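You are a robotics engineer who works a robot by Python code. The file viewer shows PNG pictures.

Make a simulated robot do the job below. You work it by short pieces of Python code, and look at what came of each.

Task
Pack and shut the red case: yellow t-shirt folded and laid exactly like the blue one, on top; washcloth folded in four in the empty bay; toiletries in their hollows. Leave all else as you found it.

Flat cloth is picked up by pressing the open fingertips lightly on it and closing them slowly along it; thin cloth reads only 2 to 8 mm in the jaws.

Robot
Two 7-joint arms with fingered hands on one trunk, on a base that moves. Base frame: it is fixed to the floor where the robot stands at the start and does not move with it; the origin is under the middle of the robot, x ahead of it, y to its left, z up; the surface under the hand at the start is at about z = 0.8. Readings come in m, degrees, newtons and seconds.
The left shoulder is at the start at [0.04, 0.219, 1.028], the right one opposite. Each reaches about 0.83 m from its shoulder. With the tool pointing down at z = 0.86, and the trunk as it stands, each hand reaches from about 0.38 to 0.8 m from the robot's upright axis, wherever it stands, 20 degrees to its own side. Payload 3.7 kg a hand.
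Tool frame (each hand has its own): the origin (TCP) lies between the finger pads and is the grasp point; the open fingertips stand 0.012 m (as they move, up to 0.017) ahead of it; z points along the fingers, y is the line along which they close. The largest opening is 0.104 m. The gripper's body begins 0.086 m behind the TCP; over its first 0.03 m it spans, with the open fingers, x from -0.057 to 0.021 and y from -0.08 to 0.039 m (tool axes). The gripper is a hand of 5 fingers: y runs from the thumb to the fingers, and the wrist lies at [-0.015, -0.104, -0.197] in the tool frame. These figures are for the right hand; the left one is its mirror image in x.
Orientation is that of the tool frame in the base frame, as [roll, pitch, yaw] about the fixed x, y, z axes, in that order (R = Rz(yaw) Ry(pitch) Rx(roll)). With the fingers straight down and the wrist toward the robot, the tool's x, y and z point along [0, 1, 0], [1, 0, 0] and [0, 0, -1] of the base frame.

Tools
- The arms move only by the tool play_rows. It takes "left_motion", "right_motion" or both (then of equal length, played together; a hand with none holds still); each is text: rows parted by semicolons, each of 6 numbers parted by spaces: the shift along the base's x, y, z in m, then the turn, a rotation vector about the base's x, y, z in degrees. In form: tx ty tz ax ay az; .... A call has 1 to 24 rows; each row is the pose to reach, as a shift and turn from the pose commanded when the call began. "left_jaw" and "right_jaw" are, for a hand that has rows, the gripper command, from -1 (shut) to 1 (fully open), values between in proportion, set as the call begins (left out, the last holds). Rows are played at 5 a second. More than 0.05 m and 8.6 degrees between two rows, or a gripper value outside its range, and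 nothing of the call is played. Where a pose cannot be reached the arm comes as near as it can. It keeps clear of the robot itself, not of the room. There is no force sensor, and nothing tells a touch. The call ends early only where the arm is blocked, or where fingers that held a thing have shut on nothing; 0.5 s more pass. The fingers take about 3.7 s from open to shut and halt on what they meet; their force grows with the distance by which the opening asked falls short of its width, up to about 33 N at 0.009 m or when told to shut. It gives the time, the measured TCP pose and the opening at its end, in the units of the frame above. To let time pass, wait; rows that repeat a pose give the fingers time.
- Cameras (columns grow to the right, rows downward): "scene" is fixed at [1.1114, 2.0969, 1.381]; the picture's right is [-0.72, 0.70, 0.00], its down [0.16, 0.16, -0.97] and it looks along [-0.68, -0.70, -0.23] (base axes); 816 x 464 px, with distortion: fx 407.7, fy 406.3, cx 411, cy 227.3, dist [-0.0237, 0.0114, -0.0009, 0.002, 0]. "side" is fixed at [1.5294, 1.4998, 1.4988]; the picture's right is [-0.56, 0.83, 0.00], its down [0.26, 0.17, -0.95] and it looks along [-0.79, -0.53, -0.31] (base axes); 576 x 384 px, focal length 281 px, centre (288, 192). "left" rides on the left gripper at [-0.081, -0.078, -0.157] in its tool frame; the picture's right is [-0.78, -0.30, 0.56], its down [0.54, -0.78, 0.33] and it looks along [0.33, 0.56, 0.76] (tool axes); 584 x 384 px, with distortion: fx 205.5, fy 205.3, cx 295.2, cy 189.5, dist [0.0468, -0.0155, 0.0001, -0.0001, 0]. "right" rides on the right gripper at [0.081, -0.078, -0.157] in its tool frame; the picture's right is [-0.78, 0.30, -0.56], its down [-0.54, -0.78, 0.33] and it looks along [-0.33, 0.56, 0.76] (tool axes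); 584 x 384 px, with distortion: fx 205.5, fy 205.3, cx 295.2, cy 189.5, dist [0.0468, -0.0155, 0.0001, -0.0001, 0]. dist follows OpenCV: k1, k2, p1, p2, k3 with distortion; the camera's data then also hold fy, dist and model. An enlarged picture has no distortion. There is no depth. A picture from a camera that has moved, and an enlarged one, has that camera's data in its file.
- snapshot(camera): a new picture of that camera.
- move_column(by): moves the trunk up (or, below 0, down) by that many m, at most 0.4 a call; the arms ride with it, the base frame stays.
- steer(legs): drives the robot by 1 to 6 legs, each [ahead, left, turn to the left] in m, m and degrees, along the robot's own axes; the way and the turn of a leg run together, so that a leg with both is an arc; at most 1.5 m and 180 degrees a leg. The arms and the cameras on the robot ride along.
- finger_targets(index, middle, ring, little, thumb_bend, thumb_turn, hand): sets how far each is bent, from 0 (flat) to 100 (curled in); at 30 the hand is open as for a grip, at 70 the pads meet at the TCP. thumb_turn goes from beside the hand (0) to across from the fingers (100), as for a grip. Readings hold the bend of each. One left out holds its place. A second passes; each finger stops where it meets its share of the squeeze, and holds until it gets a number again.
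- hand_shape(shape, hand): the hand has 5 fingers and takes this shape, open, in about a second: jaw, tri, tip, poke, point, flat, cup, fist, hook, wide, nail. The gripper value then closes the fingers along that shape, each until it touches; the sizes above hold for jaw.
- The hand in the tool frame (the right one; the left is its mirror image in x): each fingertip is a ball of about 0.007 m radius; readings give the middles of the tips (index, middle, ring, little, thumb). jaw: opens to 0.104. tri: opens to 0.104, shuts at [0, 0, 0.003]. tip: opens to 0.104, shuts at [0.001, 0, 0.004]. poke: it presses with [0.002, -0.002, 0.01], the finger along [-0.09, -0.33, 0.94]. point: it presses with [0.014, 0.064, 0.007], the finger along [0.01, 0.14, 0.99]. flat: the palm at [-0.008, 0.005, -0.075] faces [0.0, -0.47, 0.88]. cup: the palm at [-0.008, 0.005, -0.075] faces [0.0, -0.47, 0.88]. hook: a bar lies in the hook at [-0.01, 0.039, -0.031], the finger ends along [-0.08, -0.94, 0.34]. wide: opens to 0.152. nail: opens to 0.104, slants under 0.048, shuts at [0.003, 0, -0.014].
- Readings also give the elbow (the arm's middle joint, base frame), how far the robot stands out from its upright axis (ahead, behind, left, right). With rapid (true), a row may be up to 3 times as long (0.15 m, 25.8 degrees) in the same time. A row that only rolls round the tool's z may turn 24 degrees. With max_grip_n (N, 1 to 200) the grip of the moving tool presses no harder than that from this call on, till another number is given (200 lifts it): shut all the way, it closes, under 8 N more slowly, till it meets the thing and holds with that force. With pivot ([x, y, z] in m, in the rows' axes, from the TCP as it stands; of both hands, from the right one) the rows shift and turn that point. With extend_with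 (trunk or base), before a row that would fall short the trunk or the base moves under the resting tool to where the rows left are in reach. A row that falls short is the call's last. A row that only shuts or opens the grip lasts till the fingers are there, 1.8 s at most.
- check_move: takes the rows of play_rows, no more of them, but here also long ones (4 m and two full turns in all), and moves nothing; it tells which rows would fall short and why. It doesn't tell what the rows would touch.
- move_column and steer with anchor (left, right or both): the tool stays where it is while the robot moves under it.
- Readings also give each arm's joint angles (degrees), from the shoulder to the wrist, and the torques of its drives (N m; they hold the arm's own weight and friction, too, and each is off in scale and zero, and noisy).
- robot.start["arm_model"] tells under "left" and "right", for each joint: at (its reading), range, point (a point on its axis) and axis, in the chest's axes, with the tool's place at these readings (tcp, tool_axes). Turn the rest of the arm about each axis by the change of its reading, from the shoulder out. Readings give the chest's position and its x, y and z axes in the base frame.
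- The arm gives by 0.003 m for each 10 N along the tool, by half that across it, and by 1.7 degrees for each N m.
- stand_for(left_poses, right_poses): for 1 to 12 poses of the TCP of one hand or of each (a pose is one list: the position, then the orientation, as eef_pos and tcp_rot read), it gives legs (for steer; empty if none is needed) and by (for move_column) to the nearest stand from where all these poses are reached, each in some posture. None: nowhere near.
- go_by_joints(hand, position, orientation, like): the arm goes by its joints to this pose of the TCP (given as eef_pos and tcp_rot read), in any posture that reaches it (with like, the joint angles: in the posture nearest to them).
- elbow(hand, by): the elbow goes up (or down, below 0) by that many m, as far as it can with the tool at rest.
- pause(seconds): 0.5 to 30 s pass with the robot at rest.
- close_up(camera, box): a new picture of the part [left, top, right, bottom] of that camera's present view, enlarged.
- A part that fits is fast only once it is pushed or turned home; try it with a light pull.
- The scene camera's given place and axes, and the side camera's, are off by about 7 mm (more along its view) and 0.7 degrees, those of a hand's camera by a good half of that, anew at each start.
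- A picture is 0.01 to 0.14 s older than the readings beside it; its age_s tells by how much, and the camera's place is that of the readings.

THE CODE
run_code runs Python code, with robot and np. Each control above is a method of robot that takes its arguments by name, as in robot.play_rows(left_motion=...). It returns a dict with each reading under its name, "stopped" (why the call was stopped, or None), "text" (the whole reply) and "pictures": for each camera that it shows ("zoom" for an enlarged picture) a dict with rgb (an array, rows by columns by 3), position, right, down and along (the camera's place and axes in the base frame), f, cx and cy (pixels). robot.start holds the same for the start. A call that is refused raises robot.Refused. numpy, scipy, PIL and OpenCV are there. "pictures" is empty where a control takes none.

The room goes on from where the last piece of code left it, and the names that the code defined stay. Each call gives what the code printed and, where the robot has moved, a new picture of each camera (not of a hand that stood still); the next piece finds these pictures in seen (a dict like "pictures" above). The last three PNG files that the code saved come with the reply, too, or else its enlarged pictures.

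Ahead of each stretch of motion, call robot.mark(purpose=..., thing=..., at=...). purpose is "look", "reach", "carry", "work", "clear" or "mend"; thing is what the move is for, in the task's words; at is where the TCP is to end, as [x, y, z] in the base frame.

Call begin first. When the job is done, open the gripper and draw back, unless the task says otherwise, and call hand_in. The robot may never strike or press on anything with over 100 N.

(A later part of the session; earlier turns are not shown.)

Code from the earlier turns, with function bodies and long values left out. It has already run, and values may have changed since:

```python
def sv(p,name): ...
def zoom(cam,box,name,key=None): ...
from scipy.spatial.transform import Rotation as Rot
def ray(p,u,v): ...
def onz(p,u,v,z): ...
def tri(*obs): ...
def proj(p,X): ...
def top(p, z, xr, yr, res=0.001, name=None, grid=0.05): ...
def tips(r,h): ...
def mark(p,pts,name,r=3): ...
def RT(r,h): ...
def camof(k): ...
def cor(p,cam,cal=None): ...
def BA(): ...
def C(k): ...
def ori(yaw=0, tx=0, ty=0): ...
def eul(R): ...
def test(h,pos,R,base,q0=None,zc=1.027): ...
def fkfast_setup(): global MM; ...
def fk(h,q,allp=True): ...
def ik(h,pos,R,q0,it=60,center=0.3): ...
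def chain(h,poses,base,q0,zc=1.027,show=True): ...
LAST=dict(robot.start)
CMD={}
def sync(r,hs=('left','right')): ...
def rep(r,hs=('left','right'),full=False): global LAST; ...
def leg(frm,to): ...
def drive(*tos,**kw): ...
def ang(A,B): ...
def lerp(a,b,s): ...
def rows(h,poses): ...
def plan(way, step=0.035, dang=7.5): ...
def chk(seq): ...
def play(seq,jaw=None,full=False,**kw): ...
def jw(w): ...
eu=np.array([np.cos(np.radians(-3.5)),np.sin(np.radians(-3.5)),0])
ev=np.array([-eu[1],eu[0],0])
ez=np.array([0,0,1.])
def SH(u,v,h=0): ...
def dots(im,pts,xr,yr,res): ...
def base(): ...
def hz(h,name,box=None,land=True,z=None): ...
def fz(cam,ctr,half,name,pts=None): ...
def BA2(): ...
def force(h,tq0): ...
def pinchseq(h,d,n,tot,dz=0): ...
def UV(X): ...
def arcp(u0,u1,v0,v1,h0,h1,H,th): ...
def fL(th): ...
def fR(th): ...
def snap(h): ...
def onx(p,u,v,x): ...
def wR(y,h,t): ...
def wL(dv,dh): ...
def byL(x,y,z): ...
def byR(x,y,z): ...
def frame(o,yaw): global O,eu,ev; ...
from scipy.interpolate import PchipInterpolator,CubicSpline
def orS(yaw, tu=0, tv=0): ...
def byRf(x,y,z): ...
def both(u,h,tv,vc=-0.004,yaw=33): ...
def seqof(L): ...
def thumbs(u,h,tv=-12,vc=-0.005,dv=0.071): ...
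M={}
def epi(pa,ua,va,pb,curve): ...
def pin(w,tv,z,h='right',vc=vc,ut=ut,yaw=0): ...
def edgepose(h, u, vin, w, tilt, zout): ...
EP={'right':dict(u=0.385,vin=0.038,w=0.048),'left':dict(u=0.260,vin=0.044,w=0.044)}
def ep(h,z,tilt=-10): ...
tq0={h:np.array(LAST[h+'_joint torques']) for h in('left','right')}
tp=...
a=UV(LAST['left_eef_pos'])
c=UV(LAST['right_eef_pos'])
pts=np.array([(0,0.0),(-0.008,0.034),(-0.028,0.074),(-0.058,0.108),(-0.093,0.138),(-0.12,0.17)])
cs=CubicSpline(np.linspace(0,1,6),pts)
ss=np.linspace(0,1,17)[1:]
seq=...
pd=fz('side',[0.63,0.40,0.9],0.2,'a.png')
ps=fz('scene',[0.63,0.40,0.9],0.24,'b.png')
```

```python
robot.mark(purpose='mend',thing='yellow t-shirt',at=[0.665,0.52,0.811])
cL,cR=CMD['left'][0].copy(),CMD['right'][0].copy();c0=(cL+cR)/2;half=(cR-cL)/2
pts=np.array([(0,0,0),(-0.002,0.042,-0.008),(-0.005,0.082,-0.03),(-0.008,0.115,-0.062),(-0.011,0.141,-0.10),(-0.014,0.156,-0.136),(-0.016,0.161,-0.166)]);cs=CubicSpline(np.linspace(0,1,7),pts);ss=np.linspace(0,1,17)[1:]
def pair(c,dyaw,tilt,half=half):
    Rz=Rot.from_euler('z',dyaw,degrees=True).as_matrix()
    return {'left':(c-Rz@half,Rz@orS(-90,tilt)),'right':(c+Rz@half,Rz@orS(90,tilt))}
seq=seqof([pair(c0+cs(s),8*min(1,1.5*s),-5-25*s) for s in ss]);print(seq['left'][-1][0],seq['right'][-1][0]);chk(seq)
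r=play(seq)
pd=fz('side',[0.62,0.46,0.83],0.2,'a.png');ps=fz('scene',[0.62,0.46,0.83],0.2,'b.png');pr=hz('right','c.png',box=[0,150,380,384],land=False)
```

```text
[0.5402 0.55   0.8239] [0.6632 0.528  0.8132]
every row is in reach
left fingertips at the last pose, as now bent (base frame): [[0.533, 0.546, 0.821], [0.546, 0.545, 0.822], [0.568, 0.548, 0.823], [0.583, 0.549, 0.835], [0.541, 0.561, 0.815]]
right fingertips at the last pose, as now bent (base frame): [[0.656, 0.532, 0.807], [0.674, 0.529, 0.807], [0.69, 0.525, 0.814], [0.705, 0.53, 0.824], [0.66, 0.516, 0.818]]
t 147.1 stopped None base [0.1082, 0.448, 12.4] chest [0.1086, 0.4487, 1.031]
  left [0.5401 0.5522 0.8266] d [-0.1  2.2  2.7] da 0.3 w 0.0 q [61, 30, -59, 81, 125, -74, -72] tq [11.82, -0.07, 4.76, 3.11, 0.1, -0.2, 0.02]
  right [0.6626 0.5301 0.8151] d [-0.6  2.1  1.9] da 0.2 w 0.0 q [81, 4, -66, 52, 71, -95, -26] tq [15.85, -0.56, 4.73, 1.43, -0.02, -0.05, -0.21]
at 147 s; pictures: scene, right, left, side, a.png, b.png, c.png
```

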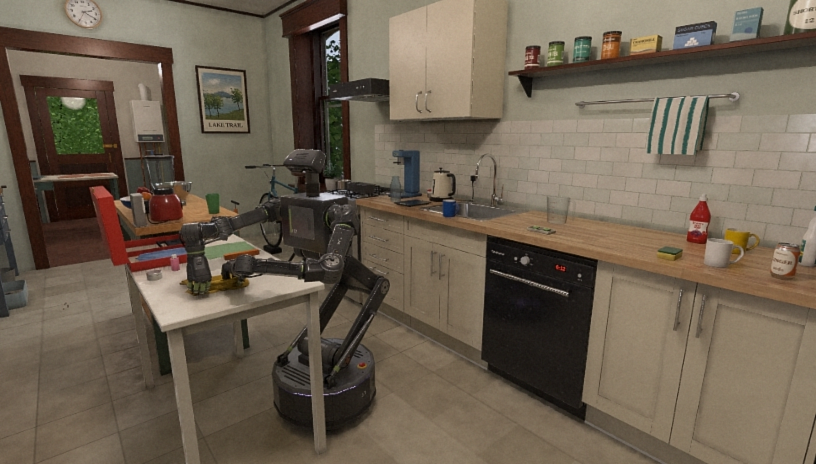

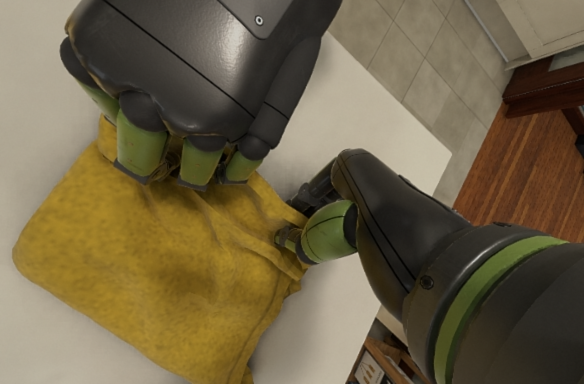

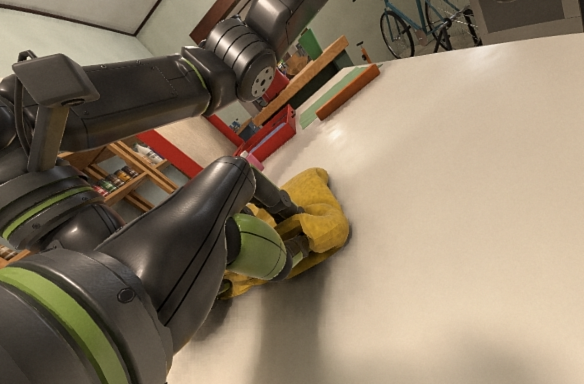

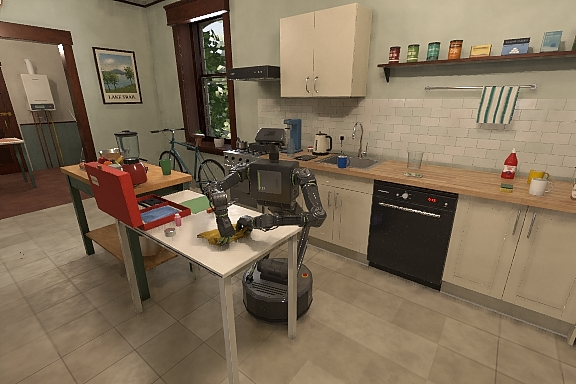

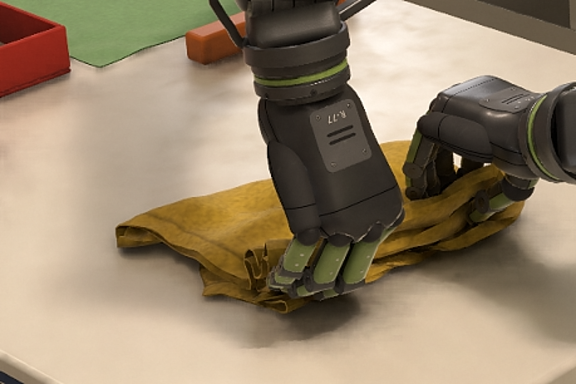

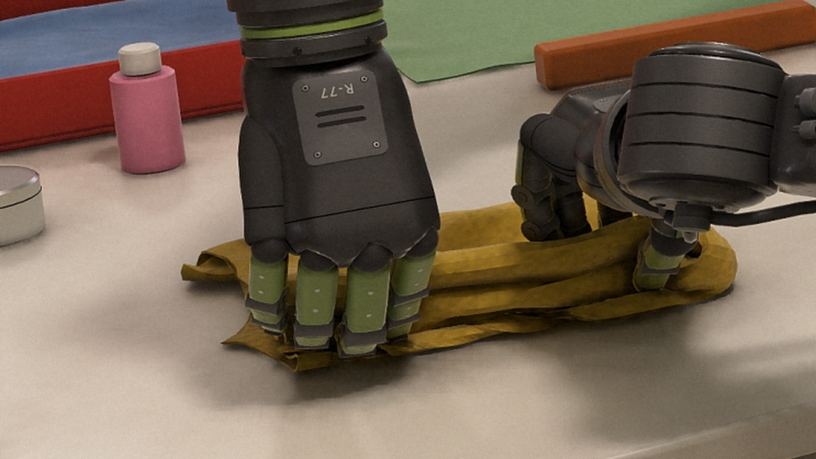

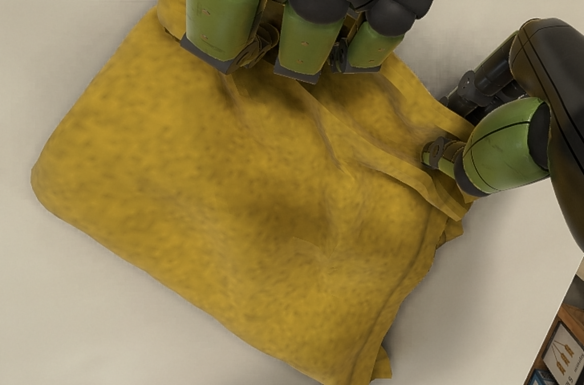

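```python
for n,o in {'hem R':[(pd,117,240),(ps,182,272)],'col tip a':[(pd,203,294),(ps,221,343)],'shoulder':[(pd,282,313),(ps,296,372)]}.items():
    X,e=tri(*o);M[n]=X;print(n,X,e)
pd2=fz('side',[0.66,0.5,0.82],0.1,'a.png');ps2=fz('scene',[0.61,0.55,0.82],0.15,'b.png');pl=hz('left','c.png',box=[210,150,380,320],land=False)
```

```text
hem R [0.7023 0.3718 0.806 ] [0.0007, 0.0007]
col tip a [0.7133 0.4712 0.7999] [0.0007, 0.0007]
shoulder [0.6982 0.5299 0.7977] [0.0001, 0.0001]
at 147 s; pictures: a.png, b.png, c.png
```

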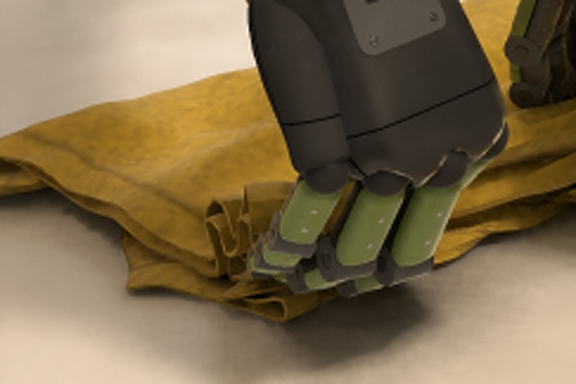

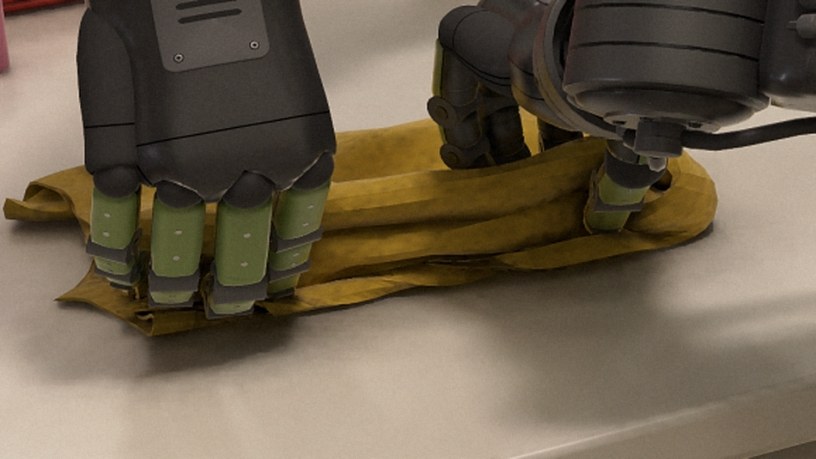

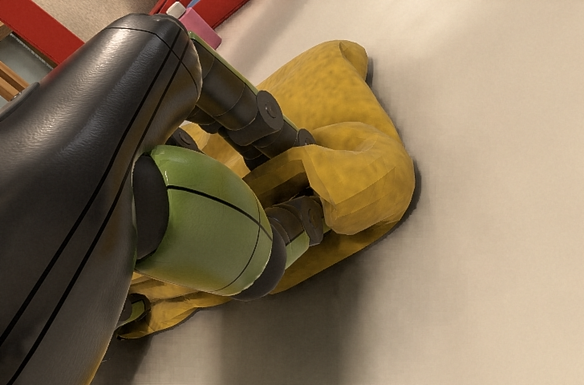

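```python
cL,cR=CMD['left'][0].copy(),CMD['right'][0].copy();c1=(cL+cR)/2
L=[pair(c1+np.array(d),8,t) for d,t in(((0,0.004,0.008),-28),((0,0.012,0.016),-26),((0,0.022,0.02),-24),((0,0.032,0.02),-22),((0,0.042,0.018),-22),((0,0.052,0.013),-22),((0,0.06,0.007),-22),((0,0.066,0.002),-22))]
seq=seqof(L);chk(seq);r=play(seq)
pd=fz('side',[0.62,0.5,0.83],0.2,'a.png');ps=fz('scene',[0.62,0.52,0.83],0.2,'b.png');pr=hz('right','c.png',box=[0,150,380,384],land=False)
```

```text
every row is in reach
left fingertips at the last pose, as now bent (base frame): [[0.532, 0.611, 0.823], [0.548, 0.609, 0.823], [0.568, 0.614, 0.825], [0.583, 0.614, 0.837], [0.542, 0.628, 0.819]]
right fingertips at the last pose, as now bent (base frame): [[0.656, 0.598, 0.809], [0.674, 0.594, 0.81], [0.69, 0.591, 0.816], [0.705, 0.595, 0.826], [0.66, 0.582, 0.817]]
t 149.2 stopped None base [0.1082, 0.448, 12.4] chest [0.1092, 0.4491, 1.03]
  left [0.5392 0.6182 0.827 ] d [-1.   2.2  1.1] da 0.4 w 0.0 q [64, 35, -59, 80, 123, -81, -72] tq [13.64, 0.07, 6.32, 2.29, 0.56, -0.01, -0.01]
  right [0.6625 0.5965 0.8159] d [-0.7  2.5  0.7] da 0.2 w 0.0 q [83, -3, -69, 44, 76, -86, -26] tq [17.24, -0.49, 4.71, 1.48, 0.2, 0.28, -0.2]
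at 149 s; pictures: scene, right, left, side, a.png, b.png, c.png
```

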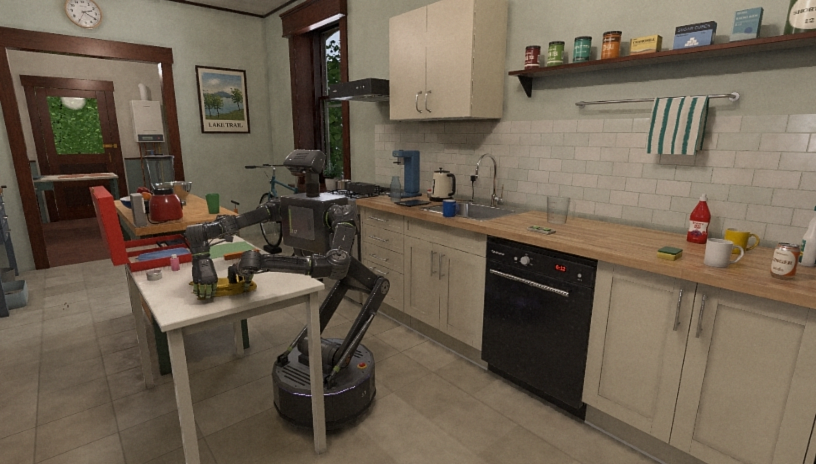

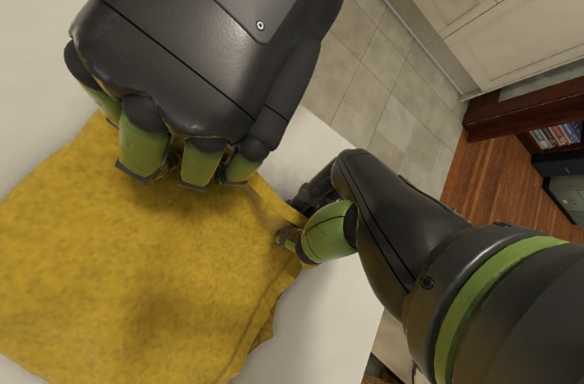

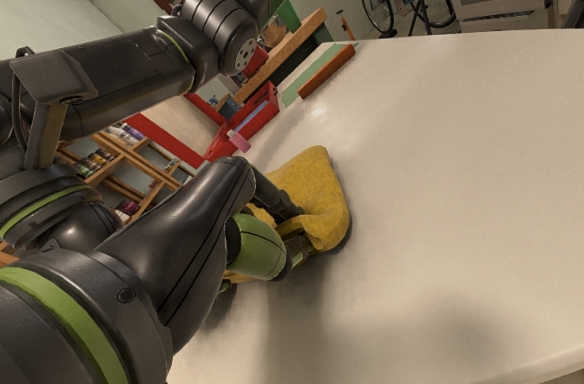

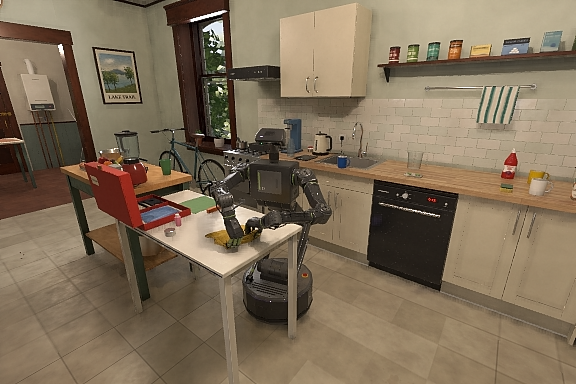

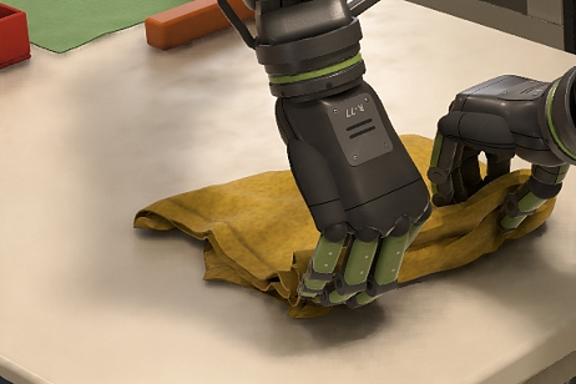

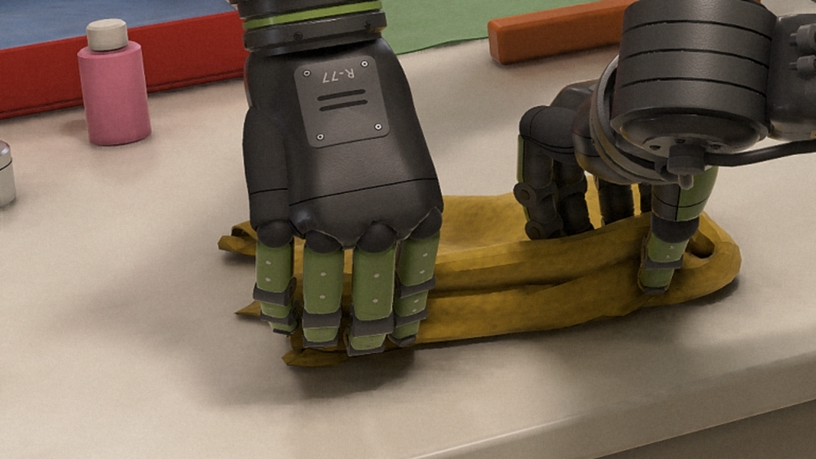

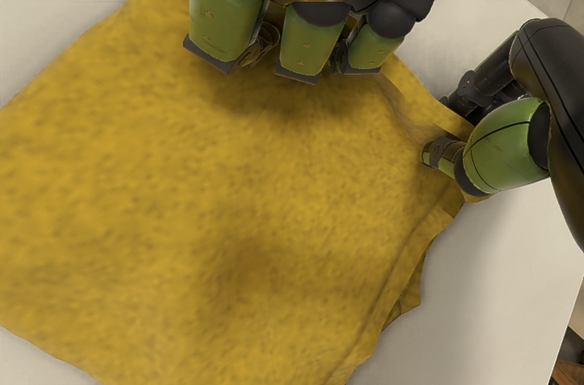

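```python
for n,o in {'hem R':[(pd,134,222),(ps,219,243)],'colR':[(pd,203,279),(ps,235,314)],'colL':[(pd,290,316),(ps,283,360)]}.items():
    X,e=tri(*o);M[n]=X;print(n,X,e)
pd2=fz('side',[0.69,0.52,0.82],0.11,'a.png');top(snap('right'),0.815,(0.45,0.78),(0.36,0.68),0.0006,'b.png',grid=0.025);pl=hz('left','c.png',box=[210,130,380,320],land=False)
```

```text
hem R [0.6767 0.401  0.8057] [0.0005, 0.0005]
colR [0.6971 0.4925 0.7987] [0.0005, 0.0005]
colL [0.702  0.5797 0.8018] [0.0001, 0.0001]
at 149 s; pictures: a.png, b.png, c.png
```

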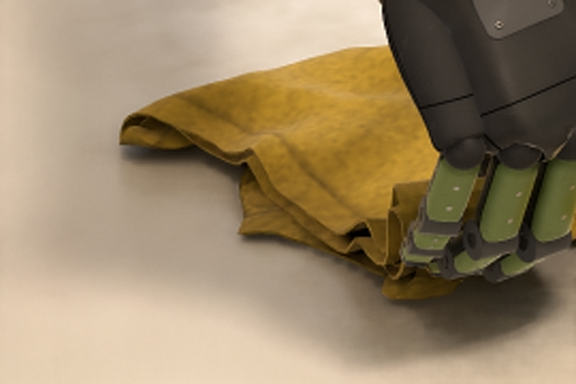

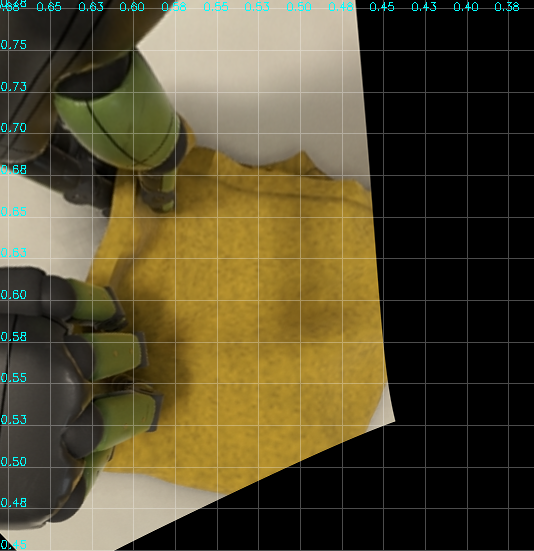

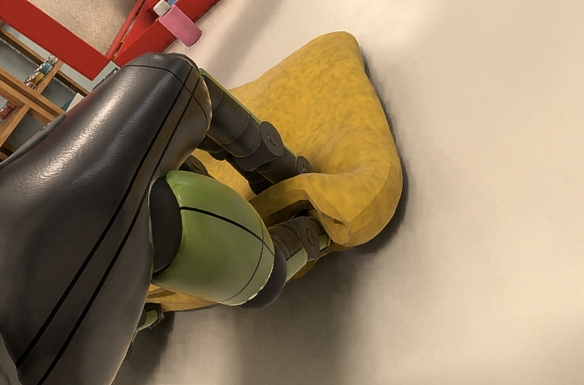

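```python
frame((0,0),-7.5);o=np.array(LAST['left_eef_pos'])-0.261*eu-0.055*ev;frame(o[:2],-7.5)
for n in('hem R','colR','colL'):print(n,UV(M[n]))
th=UV(tips(LAST,'right')[4]);print('thumb',th)
L=[]
for k in range(1,11):
    w=min(0.05,0.004+0.0056*k);d=w+0.0145;tilt=-min(22,np.degrees(np.arcsin(0.012/d)))
    L.append(edgepose('right',th[0],th[1]+0.002,w,tilt,max(0.8045,0.809-0.0015*k)))
p1,R1=L[-1]
CMDs=CMD['right'];CMD['right']=L[-1]
L+=plan({'right':[(p1+0.03*ez+0.004*ev,R1),(p1+0.06*ez-0.02*ev+0.005*eu,orS(90,-5)),(SH(0.395,-0.09,0.075),orS(85,0))]},step=[0.012,0.02,0.03])['right'];CMD['right']=CMDs
seq={'right':L};chk(seq)
r=play(seq,jaw={'right':jw(0.05)})
pd=fz('side',[0.62,0.5,0.83],0.2,'a.png');ps=fz('scene',[0.62,0.52,0.83],0.2,'b.png');pr=snap('right');top(pr,0.815,(0.45,0.78),(0.36,0.68),0.0006,'c.png',grid=0.025)
```

```text
hem R [ 0.4257 -0.1424  0.0077]
colR [ 0.434  -0.049   0.0007]
colL [0.4274 0.0381 0.0038]
thumb [0.3849 0.0355 0.0192]
every row is in reach
right fingertips at the last pose, as now bent (base frame): [[0.647, 0.463, 0.868], [0.664, 0.458, 0.868], [0.68, 0.452, 0.873], [0.694, 0.45, 0.885], [0.649, 0.445, 0.869]]
t 153.7 stopped None base [0.1082, 0.448, 12.4] chest [0.1089, 0.4475, 1.0299]
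  right [0.6523 0.458  0.8736] d [-0.8  1.1  0.6] da 0.4 w 0.0505 q [75, 37, -60, 89, 88, -75, -18] tq [15.67, 0.14, 7.35, 1.69, 0.63, 0.39, -0.1]
at 155 s; pictures: scene, right, side, a.png, b.png, c.png
```

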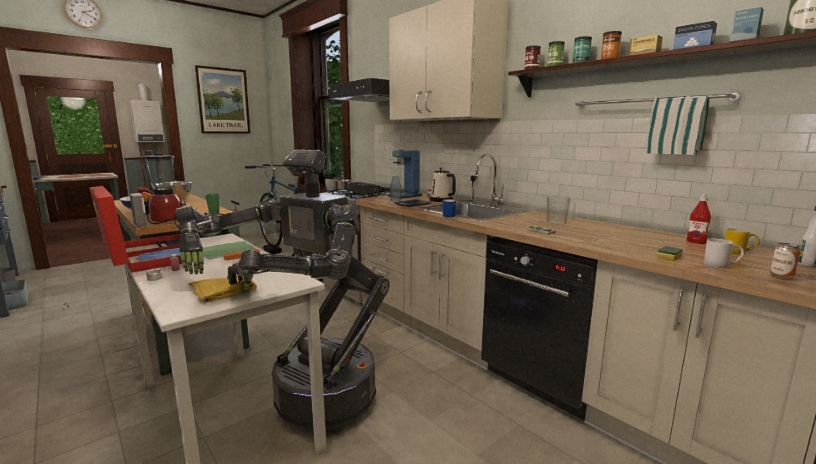

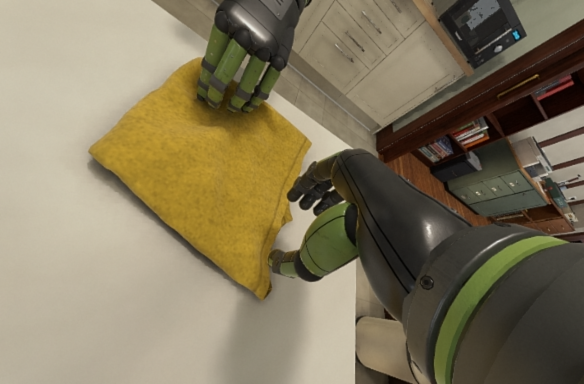

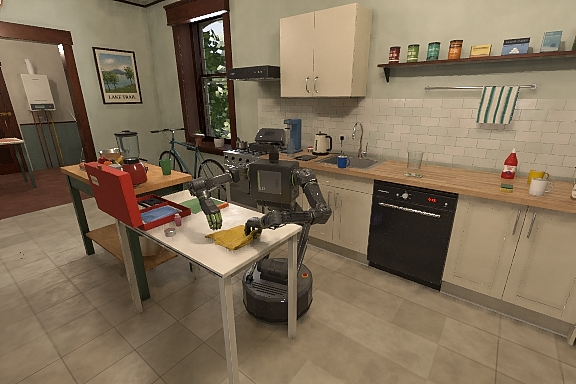

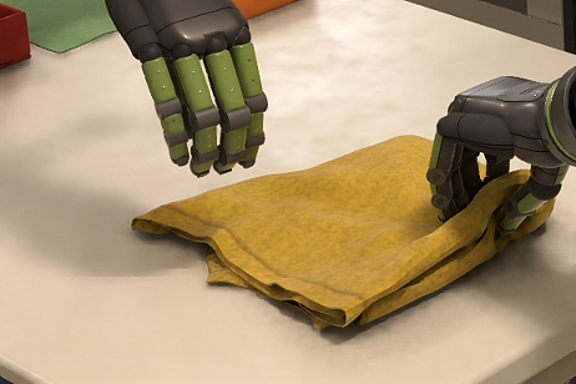

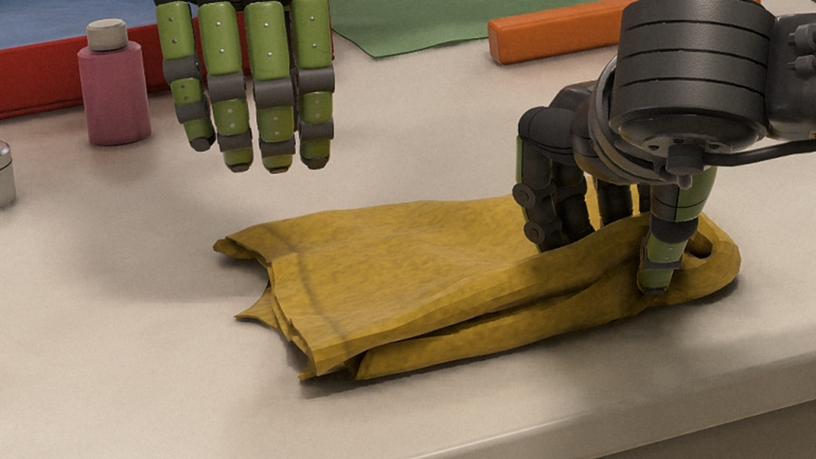

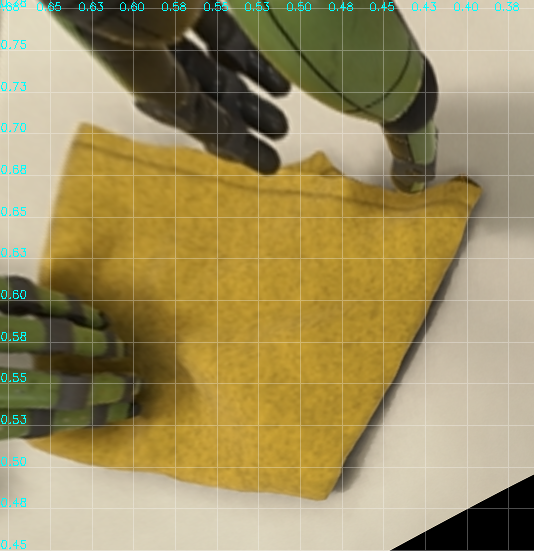

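```python
def fpose(u,vf,w,dh,zth,maxt=20):
    # right hand facing +v; fingers fixed at vf, thumb at told height zth, fingers dh higher
    d=w+0.0145;R=orS(90,min(maxt,np.degrees(np.arcsin(min(1,dh/d)))))
    f=np.array([0,d/2,0.0042]);t=np.array([0,-d/2,0.003])
    T=SH(u,vf,0)-R@f;T[2]=zth-(R@t)[2];return (T,R)
for xy in((0.48,0.485),(0.668,0.392),(0.705,0.632)):print(UV([*xy,0.8]))
seq=plan({'right':[fpose(0.392,-0.044,0.07,0.007,0.835),fpose(0.392,-0.044,0.07,0.007,0.812),fpose(0.392,-0.044,0.07,0.007,0.8025)]},step=[0.01,0.008,0.003])
tq0={'right':np.array(LAST['right_joint torques'])}
r=play(seq,jaw={'right':jw(0.07)},full=True);print(force('right',tq0['right']))
print([np.round(UV(x),4).tolist() for x in tips(LAST,'right')[[0,1,4]]])
pd=fz('side',[0.66,0.46,0.83],0.12,'a.png');pr=hz('right','b.png',box=[170,130,370,330],land=False)
```

```text
[ 0.2197 -0.0848  0.002 ]
[ 0.4182 -0.1525  0.002 ]
[0.4236 0.0903 0.002 ]
t 160.3 stopped None base [0.1082, 0.448, 12.4] chest [0.1085, 0.4478, 1.0299]
  right [0.6501 0.4618 0.8112] d [-0.5  0.9  2.2] da 0.3 w 0.071 q [67, 38, -60, 88, 90, -67, -29] tq [13.31, 0.24, 6.12, 2.29, 0.49, 0.27, -0.01]
    bend [43.0, 43.0, 43.0, 43.0, 43.0, 99.0] tips [[0.0061, 0.0416, 0.0032], [-0.0106, 0.0424, 0.0033], [-0.0281, 0.0417, 0.0009], [-0.0418, 0.0441, -0.0133], [0.0003, -0.0428, 0.0027]] elbow [0.4699, 0.116, 0.9379]
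[ 0.6006 -0.7445  3.6607]
[[0.3854, -0.0438, 0.0133], [0.4021, -0.0431, 0.0133], [0.3909, -0.128, 0.0071]]
at 161 s; pictures: scene, right, side, a.png, b.png
```

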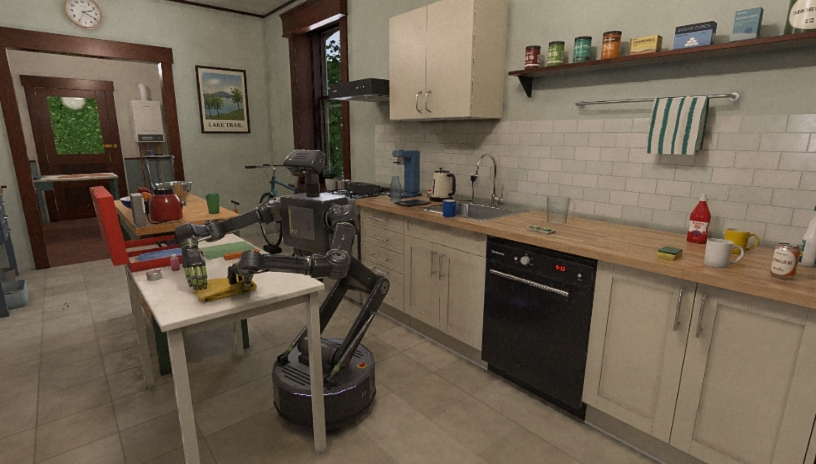

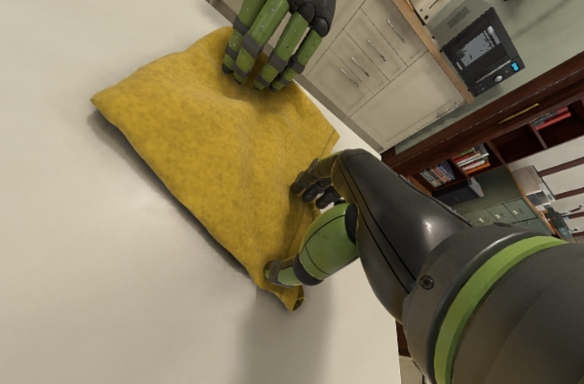

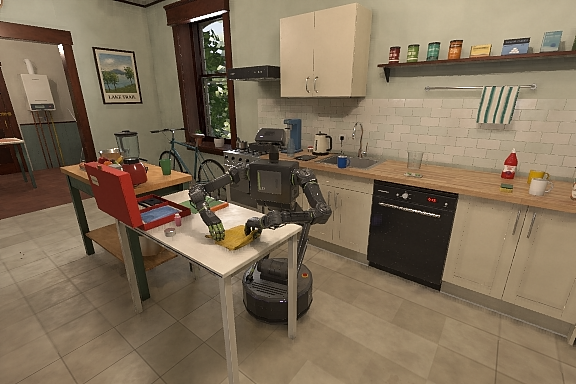

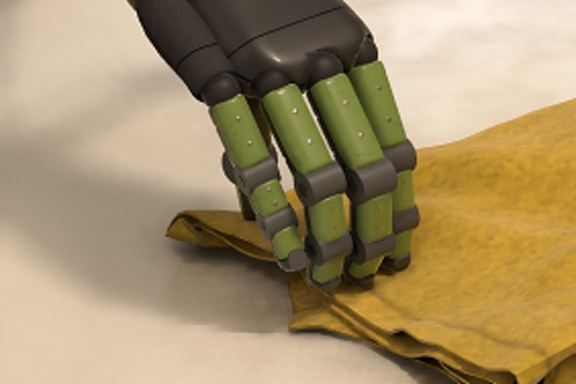

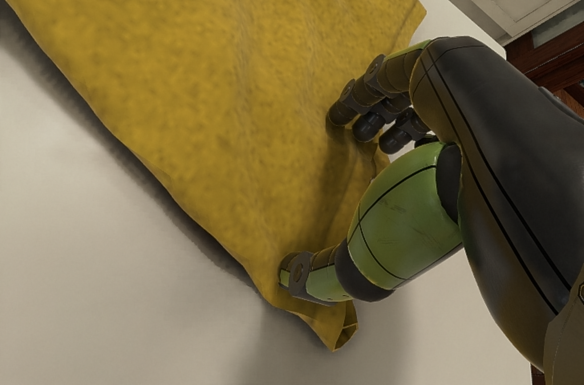

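```python
L=[fpose(0.392,-0.044,max(0.03,0.071-0.0056*(k-0.3)),0.007,0.8025) for k in range(1,9)]
r=play({'right':L},jaw={'right':jw(0.03)},full=True)
print([np.round(UV(x),4).tolist() for x in tips(LAST,'right')[[0,1,4]]])
pd=fz('side',[0.66,0.46,0.83],0.12,'a.png');pr=hz('right','b.png',box=[170,130,370,330],land=False)
```

```text
t 165.7 stopped None base [0.1082, 0.448, 12.4] chest [0.1087, 0.4477, 1.0298]
  right [0.6526 0.4813 0.8111] d [-0.6  0.8  2.1] da 0.2 w 0.0167 q [65, 37, -59, 87, 91, -63, -30] tq [12.48, 0.6, 6.7, 2.25, 0.66, 0.43, -0.07]
    bend [64.0, 65.0, 68.0, 68.0, 64.0, 100.0] tips [[0.0065, 0.0166, 0.0022], [-0.0108, 0.0139, 0.0038], [-0.0279, 0.0102, -0.0004], [-0.0427, 0.0111, -0.012], [0.0, -0.0138, 0.0023]] elbow [0.4691, 0.123, 0.928]
[[0.3848, -0.0492, 0.0135], [0.4021, -0.0516, 0.0115], [0.3913, -0.0792, 0.0087]]
at 166 s; pictures: scene, right, side, a.png, b.png
```

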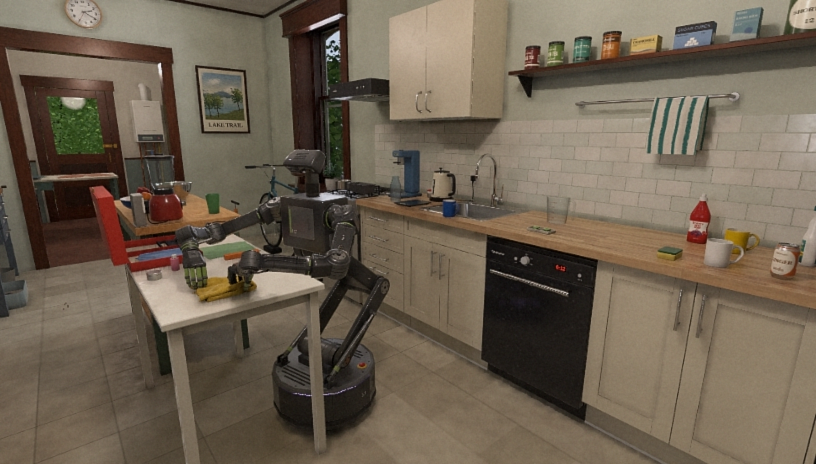

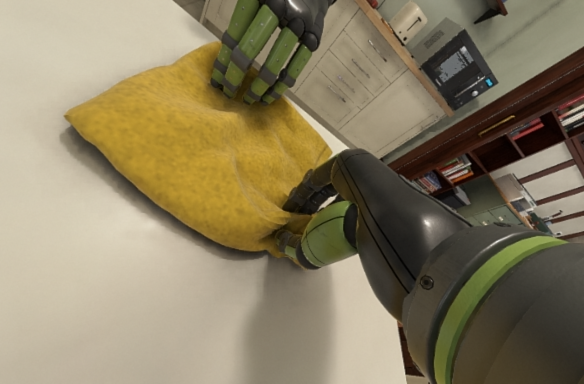

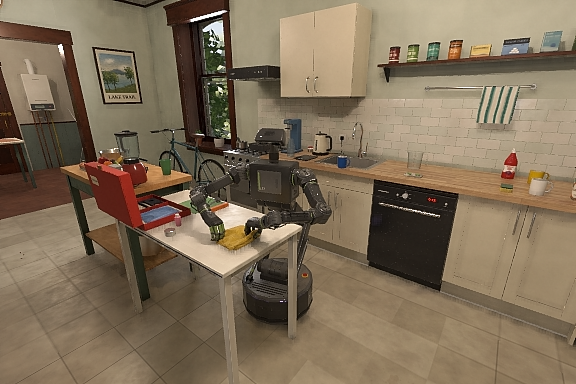

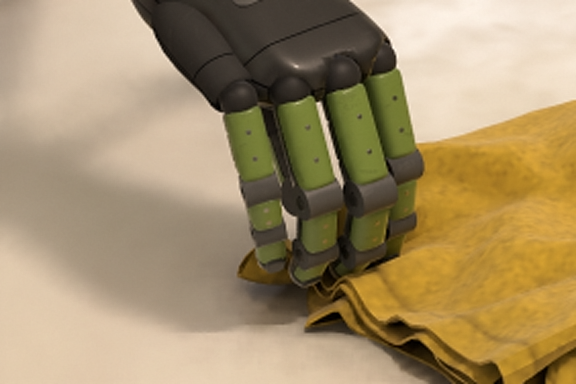

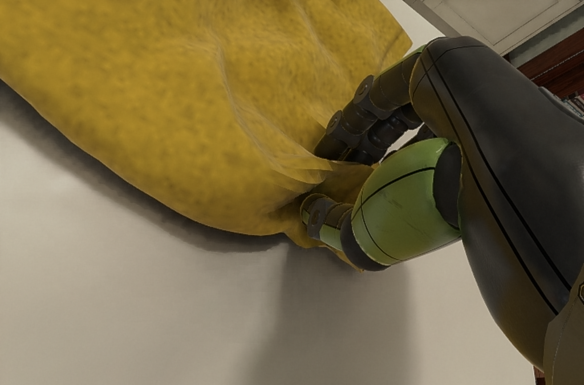

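```python
p,R=CMD['right']
r=play({'right':[(p+0.008*ez,R),(p+0.013*ez,R),(p+0.014*ez,R),(p+0.014*ez,R),(p+0.014*ez,R)]},jaw={'right':-1},full=True)
p,R=CMD['right']
r=play(plan({'right':[(p+0.02*ez+0.003*ev,orS(90,12)),(p+0.04*ez+0.014*ev,orS(90,16))]},step=0.008),full=True)
print(UV(LAST['right_eef_pos']))
pd=fz('side',[0.66,0.48,0.84],0.12,'a.png');pr=hz('right','b.png',box=[170,130,370,330],land=False);ps=fz('scene',[0.66,0.5,0.84],0.14,'c.png')
```

```text
t 167.3 stopped None base [0.1082, 0.448, 12.4] chest [0.109, 0.4479, 1.0298]
  right [0.6528 0.4812 0.8236] d [-0.4  0.7  0.6] da 0.2 w 0.0051 q [66, 37, -58, 88, 91, -64, -29] tq [14.52, 1.03, 7.78, 2.08, 0.72, 0.55, -0.12]
    bend [65.0, 68.0, 70.0, 70.0, 68.0, 100.0] tips [[0.0018, 0.0134, 0.0043], [-0.0132, 0.0091, 0.0041], [-0.0287, 0.0049, -0.0001], [-0.0426, 0.0078, -0.0116], [0.0, -0.0048, 0.0014]] elbow [0.4711, 0.1231, 0.933]
t 169.1 stopped None base [0.1082, 0.448, 12.4] chest [0.109, 0.4479, 1.0298]
  right [0.6547 0.4951 0.864 ] d [-0.3  0.7  1. ] da 0.2 w 0.0016 q [66, 36, -54, 88, 94, -62, -30] tq [15.24, 0.41, 7.87, 2.04, 0.83, 0.54, -0.05]
    bend [64.0, 68.0, 71.0, 71.0, 70.0, 100.0] tips [[0.0051, 0.0131, 0.0043], [-0.0089, 0.0083, 0.0045], [-0.0279, 0.0016, 0.0], [-0.0431, 0.0045, -0.0123], [0.0037, -0.0054, 0.0009]] elbow [0.4721, 0.1231, 0.9359]
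[ 0.3916 -0.052   0.066 ]
at 170 s; pictures: scene, right, side, a.png, b.png, c.png
```

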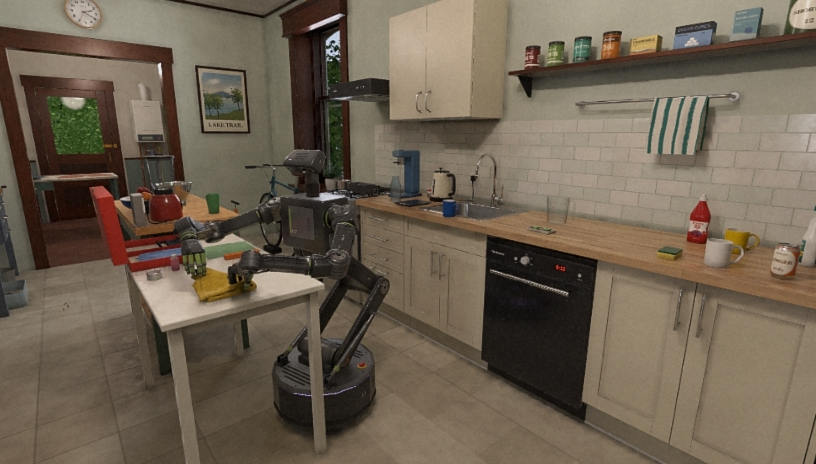

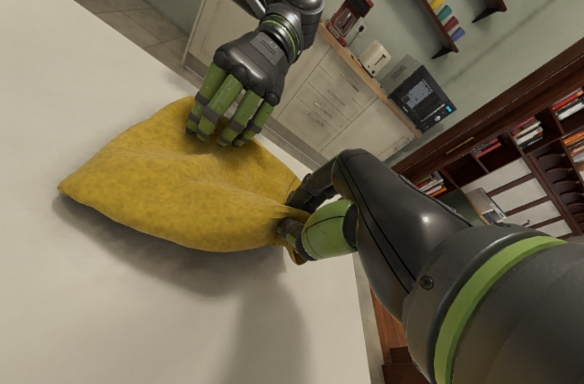

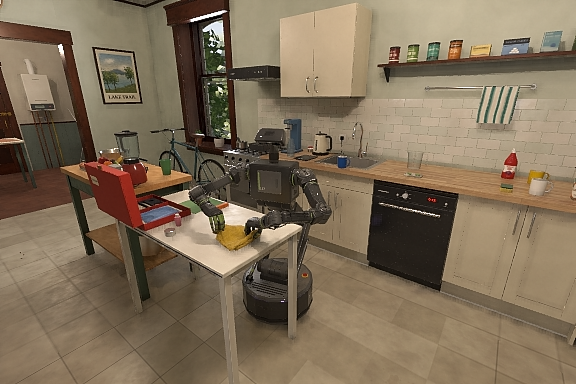

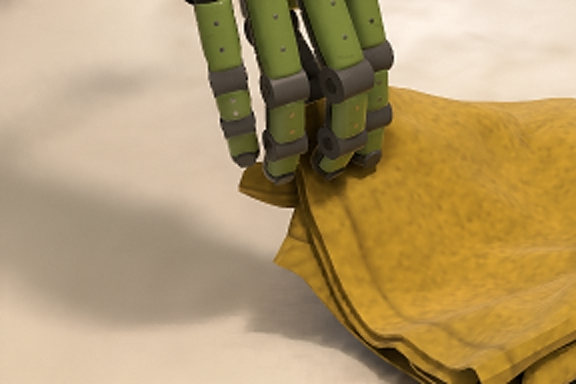

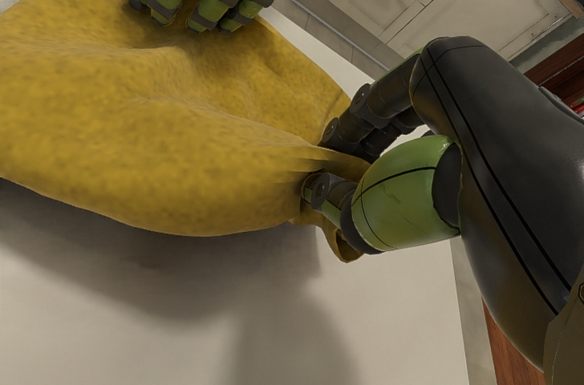

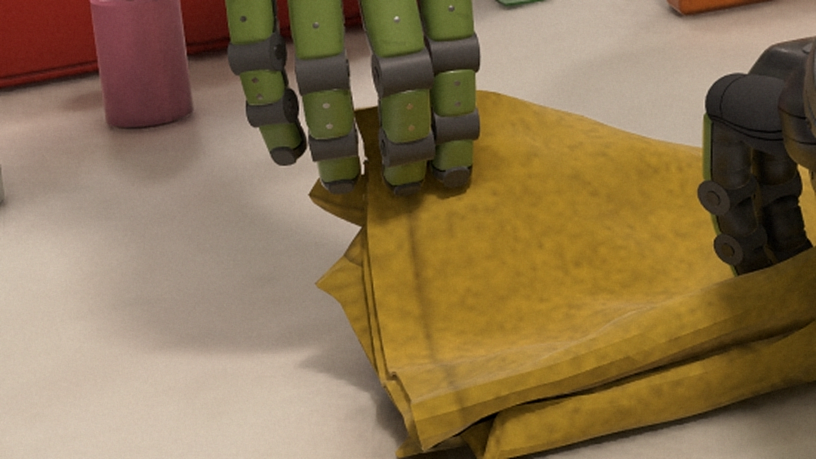

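```python
seq=plan({'right':[(SH(0.392,-0.07,0.045),orS(90,16)),(SH(0.392,-0.083,0.026),orS(90,14))]},step=0.008)
r=play(seq)
p,R=CMD['right']
r=play(plan({'right':[(p+0.002*ez,R),(p+0.03*ez-0.008*ev,R),(p+0.055*ez-0.012*ev,orS(90,6))]},step=[0.0005,0.008,0.012]),jaw={'right':jw(0.04)})
pd=fz('side',[0.66,0.48,0.83],0.12,'a.png');pr=hz('right','b.png',box=[130,110,350,330],land=False);ps=fz('scene',[0.66,0.5,0.83],0.14,'c.png')
```

```text
t 174.8 stopped None base [0.1082, 0.448, 12.4] chest [0.1089, 0.4478, 1.0298]
  right [0.651  0.4649 0.8239] d [-0.1  0.6 -0.1] da 0.2 w 0.0016 q [62, 41, -55, 90, 95, -60, -34] tq [14.02, 1.16, 7.3, 1.82, 0.82, 0.48, -0.11]
t 178.1 stopped None base [0.1082, 0.448, 12.4] chest [0.109, 0.448, 1.0297]
  right [0.6493 0.4528 0.8797] d [-0.2  0.4  0.7] da 0.1 w 0.0421 q [73, 39, -57, 89, 94, -73, -26] tq [14.65, 0.6, 7.51, 1.51, 0.78, 0.67, 0.0]
at 178 s; pictures: scene, right, side, a.png, b.png, c.png
```

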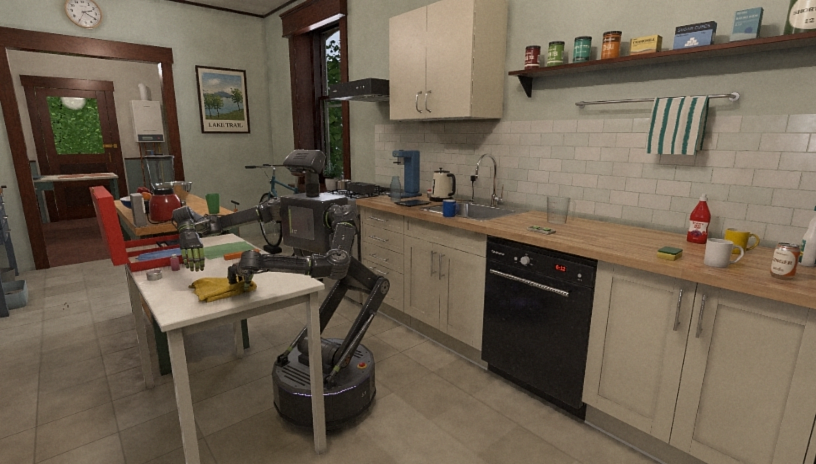

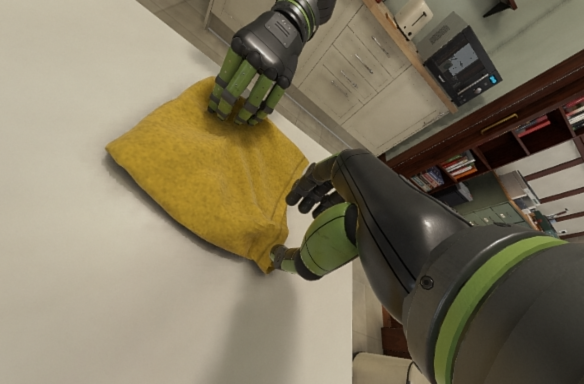

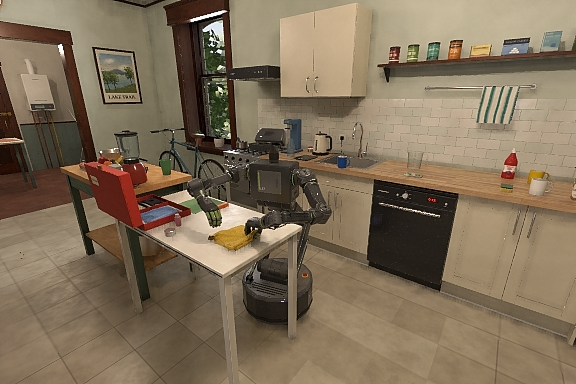

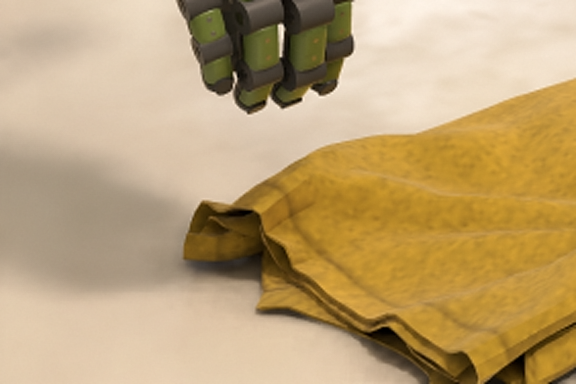

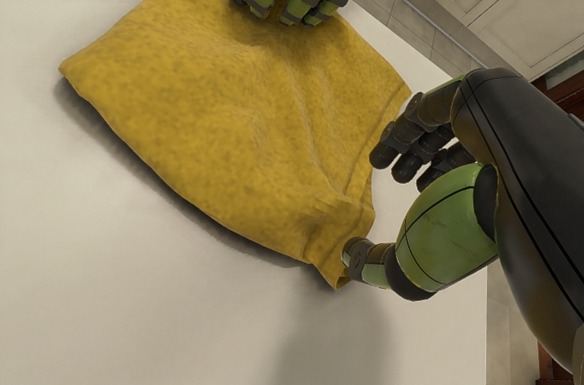

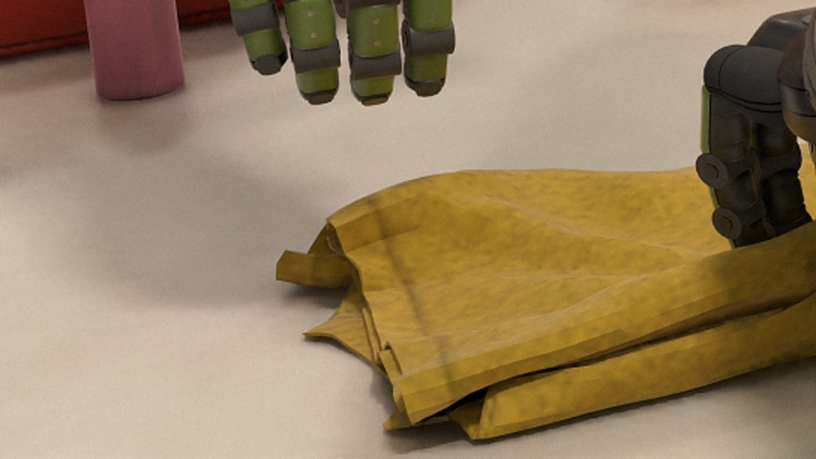

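```python
for n,o in {'flap corner low':[(pd,183,259),(ps,277,279)],'flap corner up':[(pd,187,232),(ps,286,251)],'ridge hem':[(pd,259,214),(ps,328,219)],'colR':[(pd,256,309),(ps,303,334)],'outer':[(pd,203,202),(pr,336,291)],'colL':[(ps,384,428),(pd,436,392)]}.items():
    X,e=tri(*o);M[n]=X;print(n,UV(X),e)
pd2=fz('side',[0.67,0.45,0.815],0.06,'a.png');ps2=fz('scene',[0.67,0.45,0.815],0.06,'b.png');top(snap('right'),0.815,(0.45,0.78),(0.36,0.68),0.0006,'c.png',grid=0.025)
```

```text
flap corner low [ 0.4334 -0.1035  0.005 ] [0.0, 0.0]
flap corner up [ 0.429  -0.1058  0.0146] [0.0004, 0.0004]
ridge hem [ 0.4209 -0.0622  0.0366] [0.0012, 0.0012]
colR [ 0.4338 -0.0511  0.001 ] [0.0001, 0.0001]
outer [ 0.4128 -0.1245  0.0166] [0.0037, 0.0037]
colL [0.4274 0.0598 0.0025] [0.0, 0.0]
at 178 s; pictures: a.png, b.png, c.png
```

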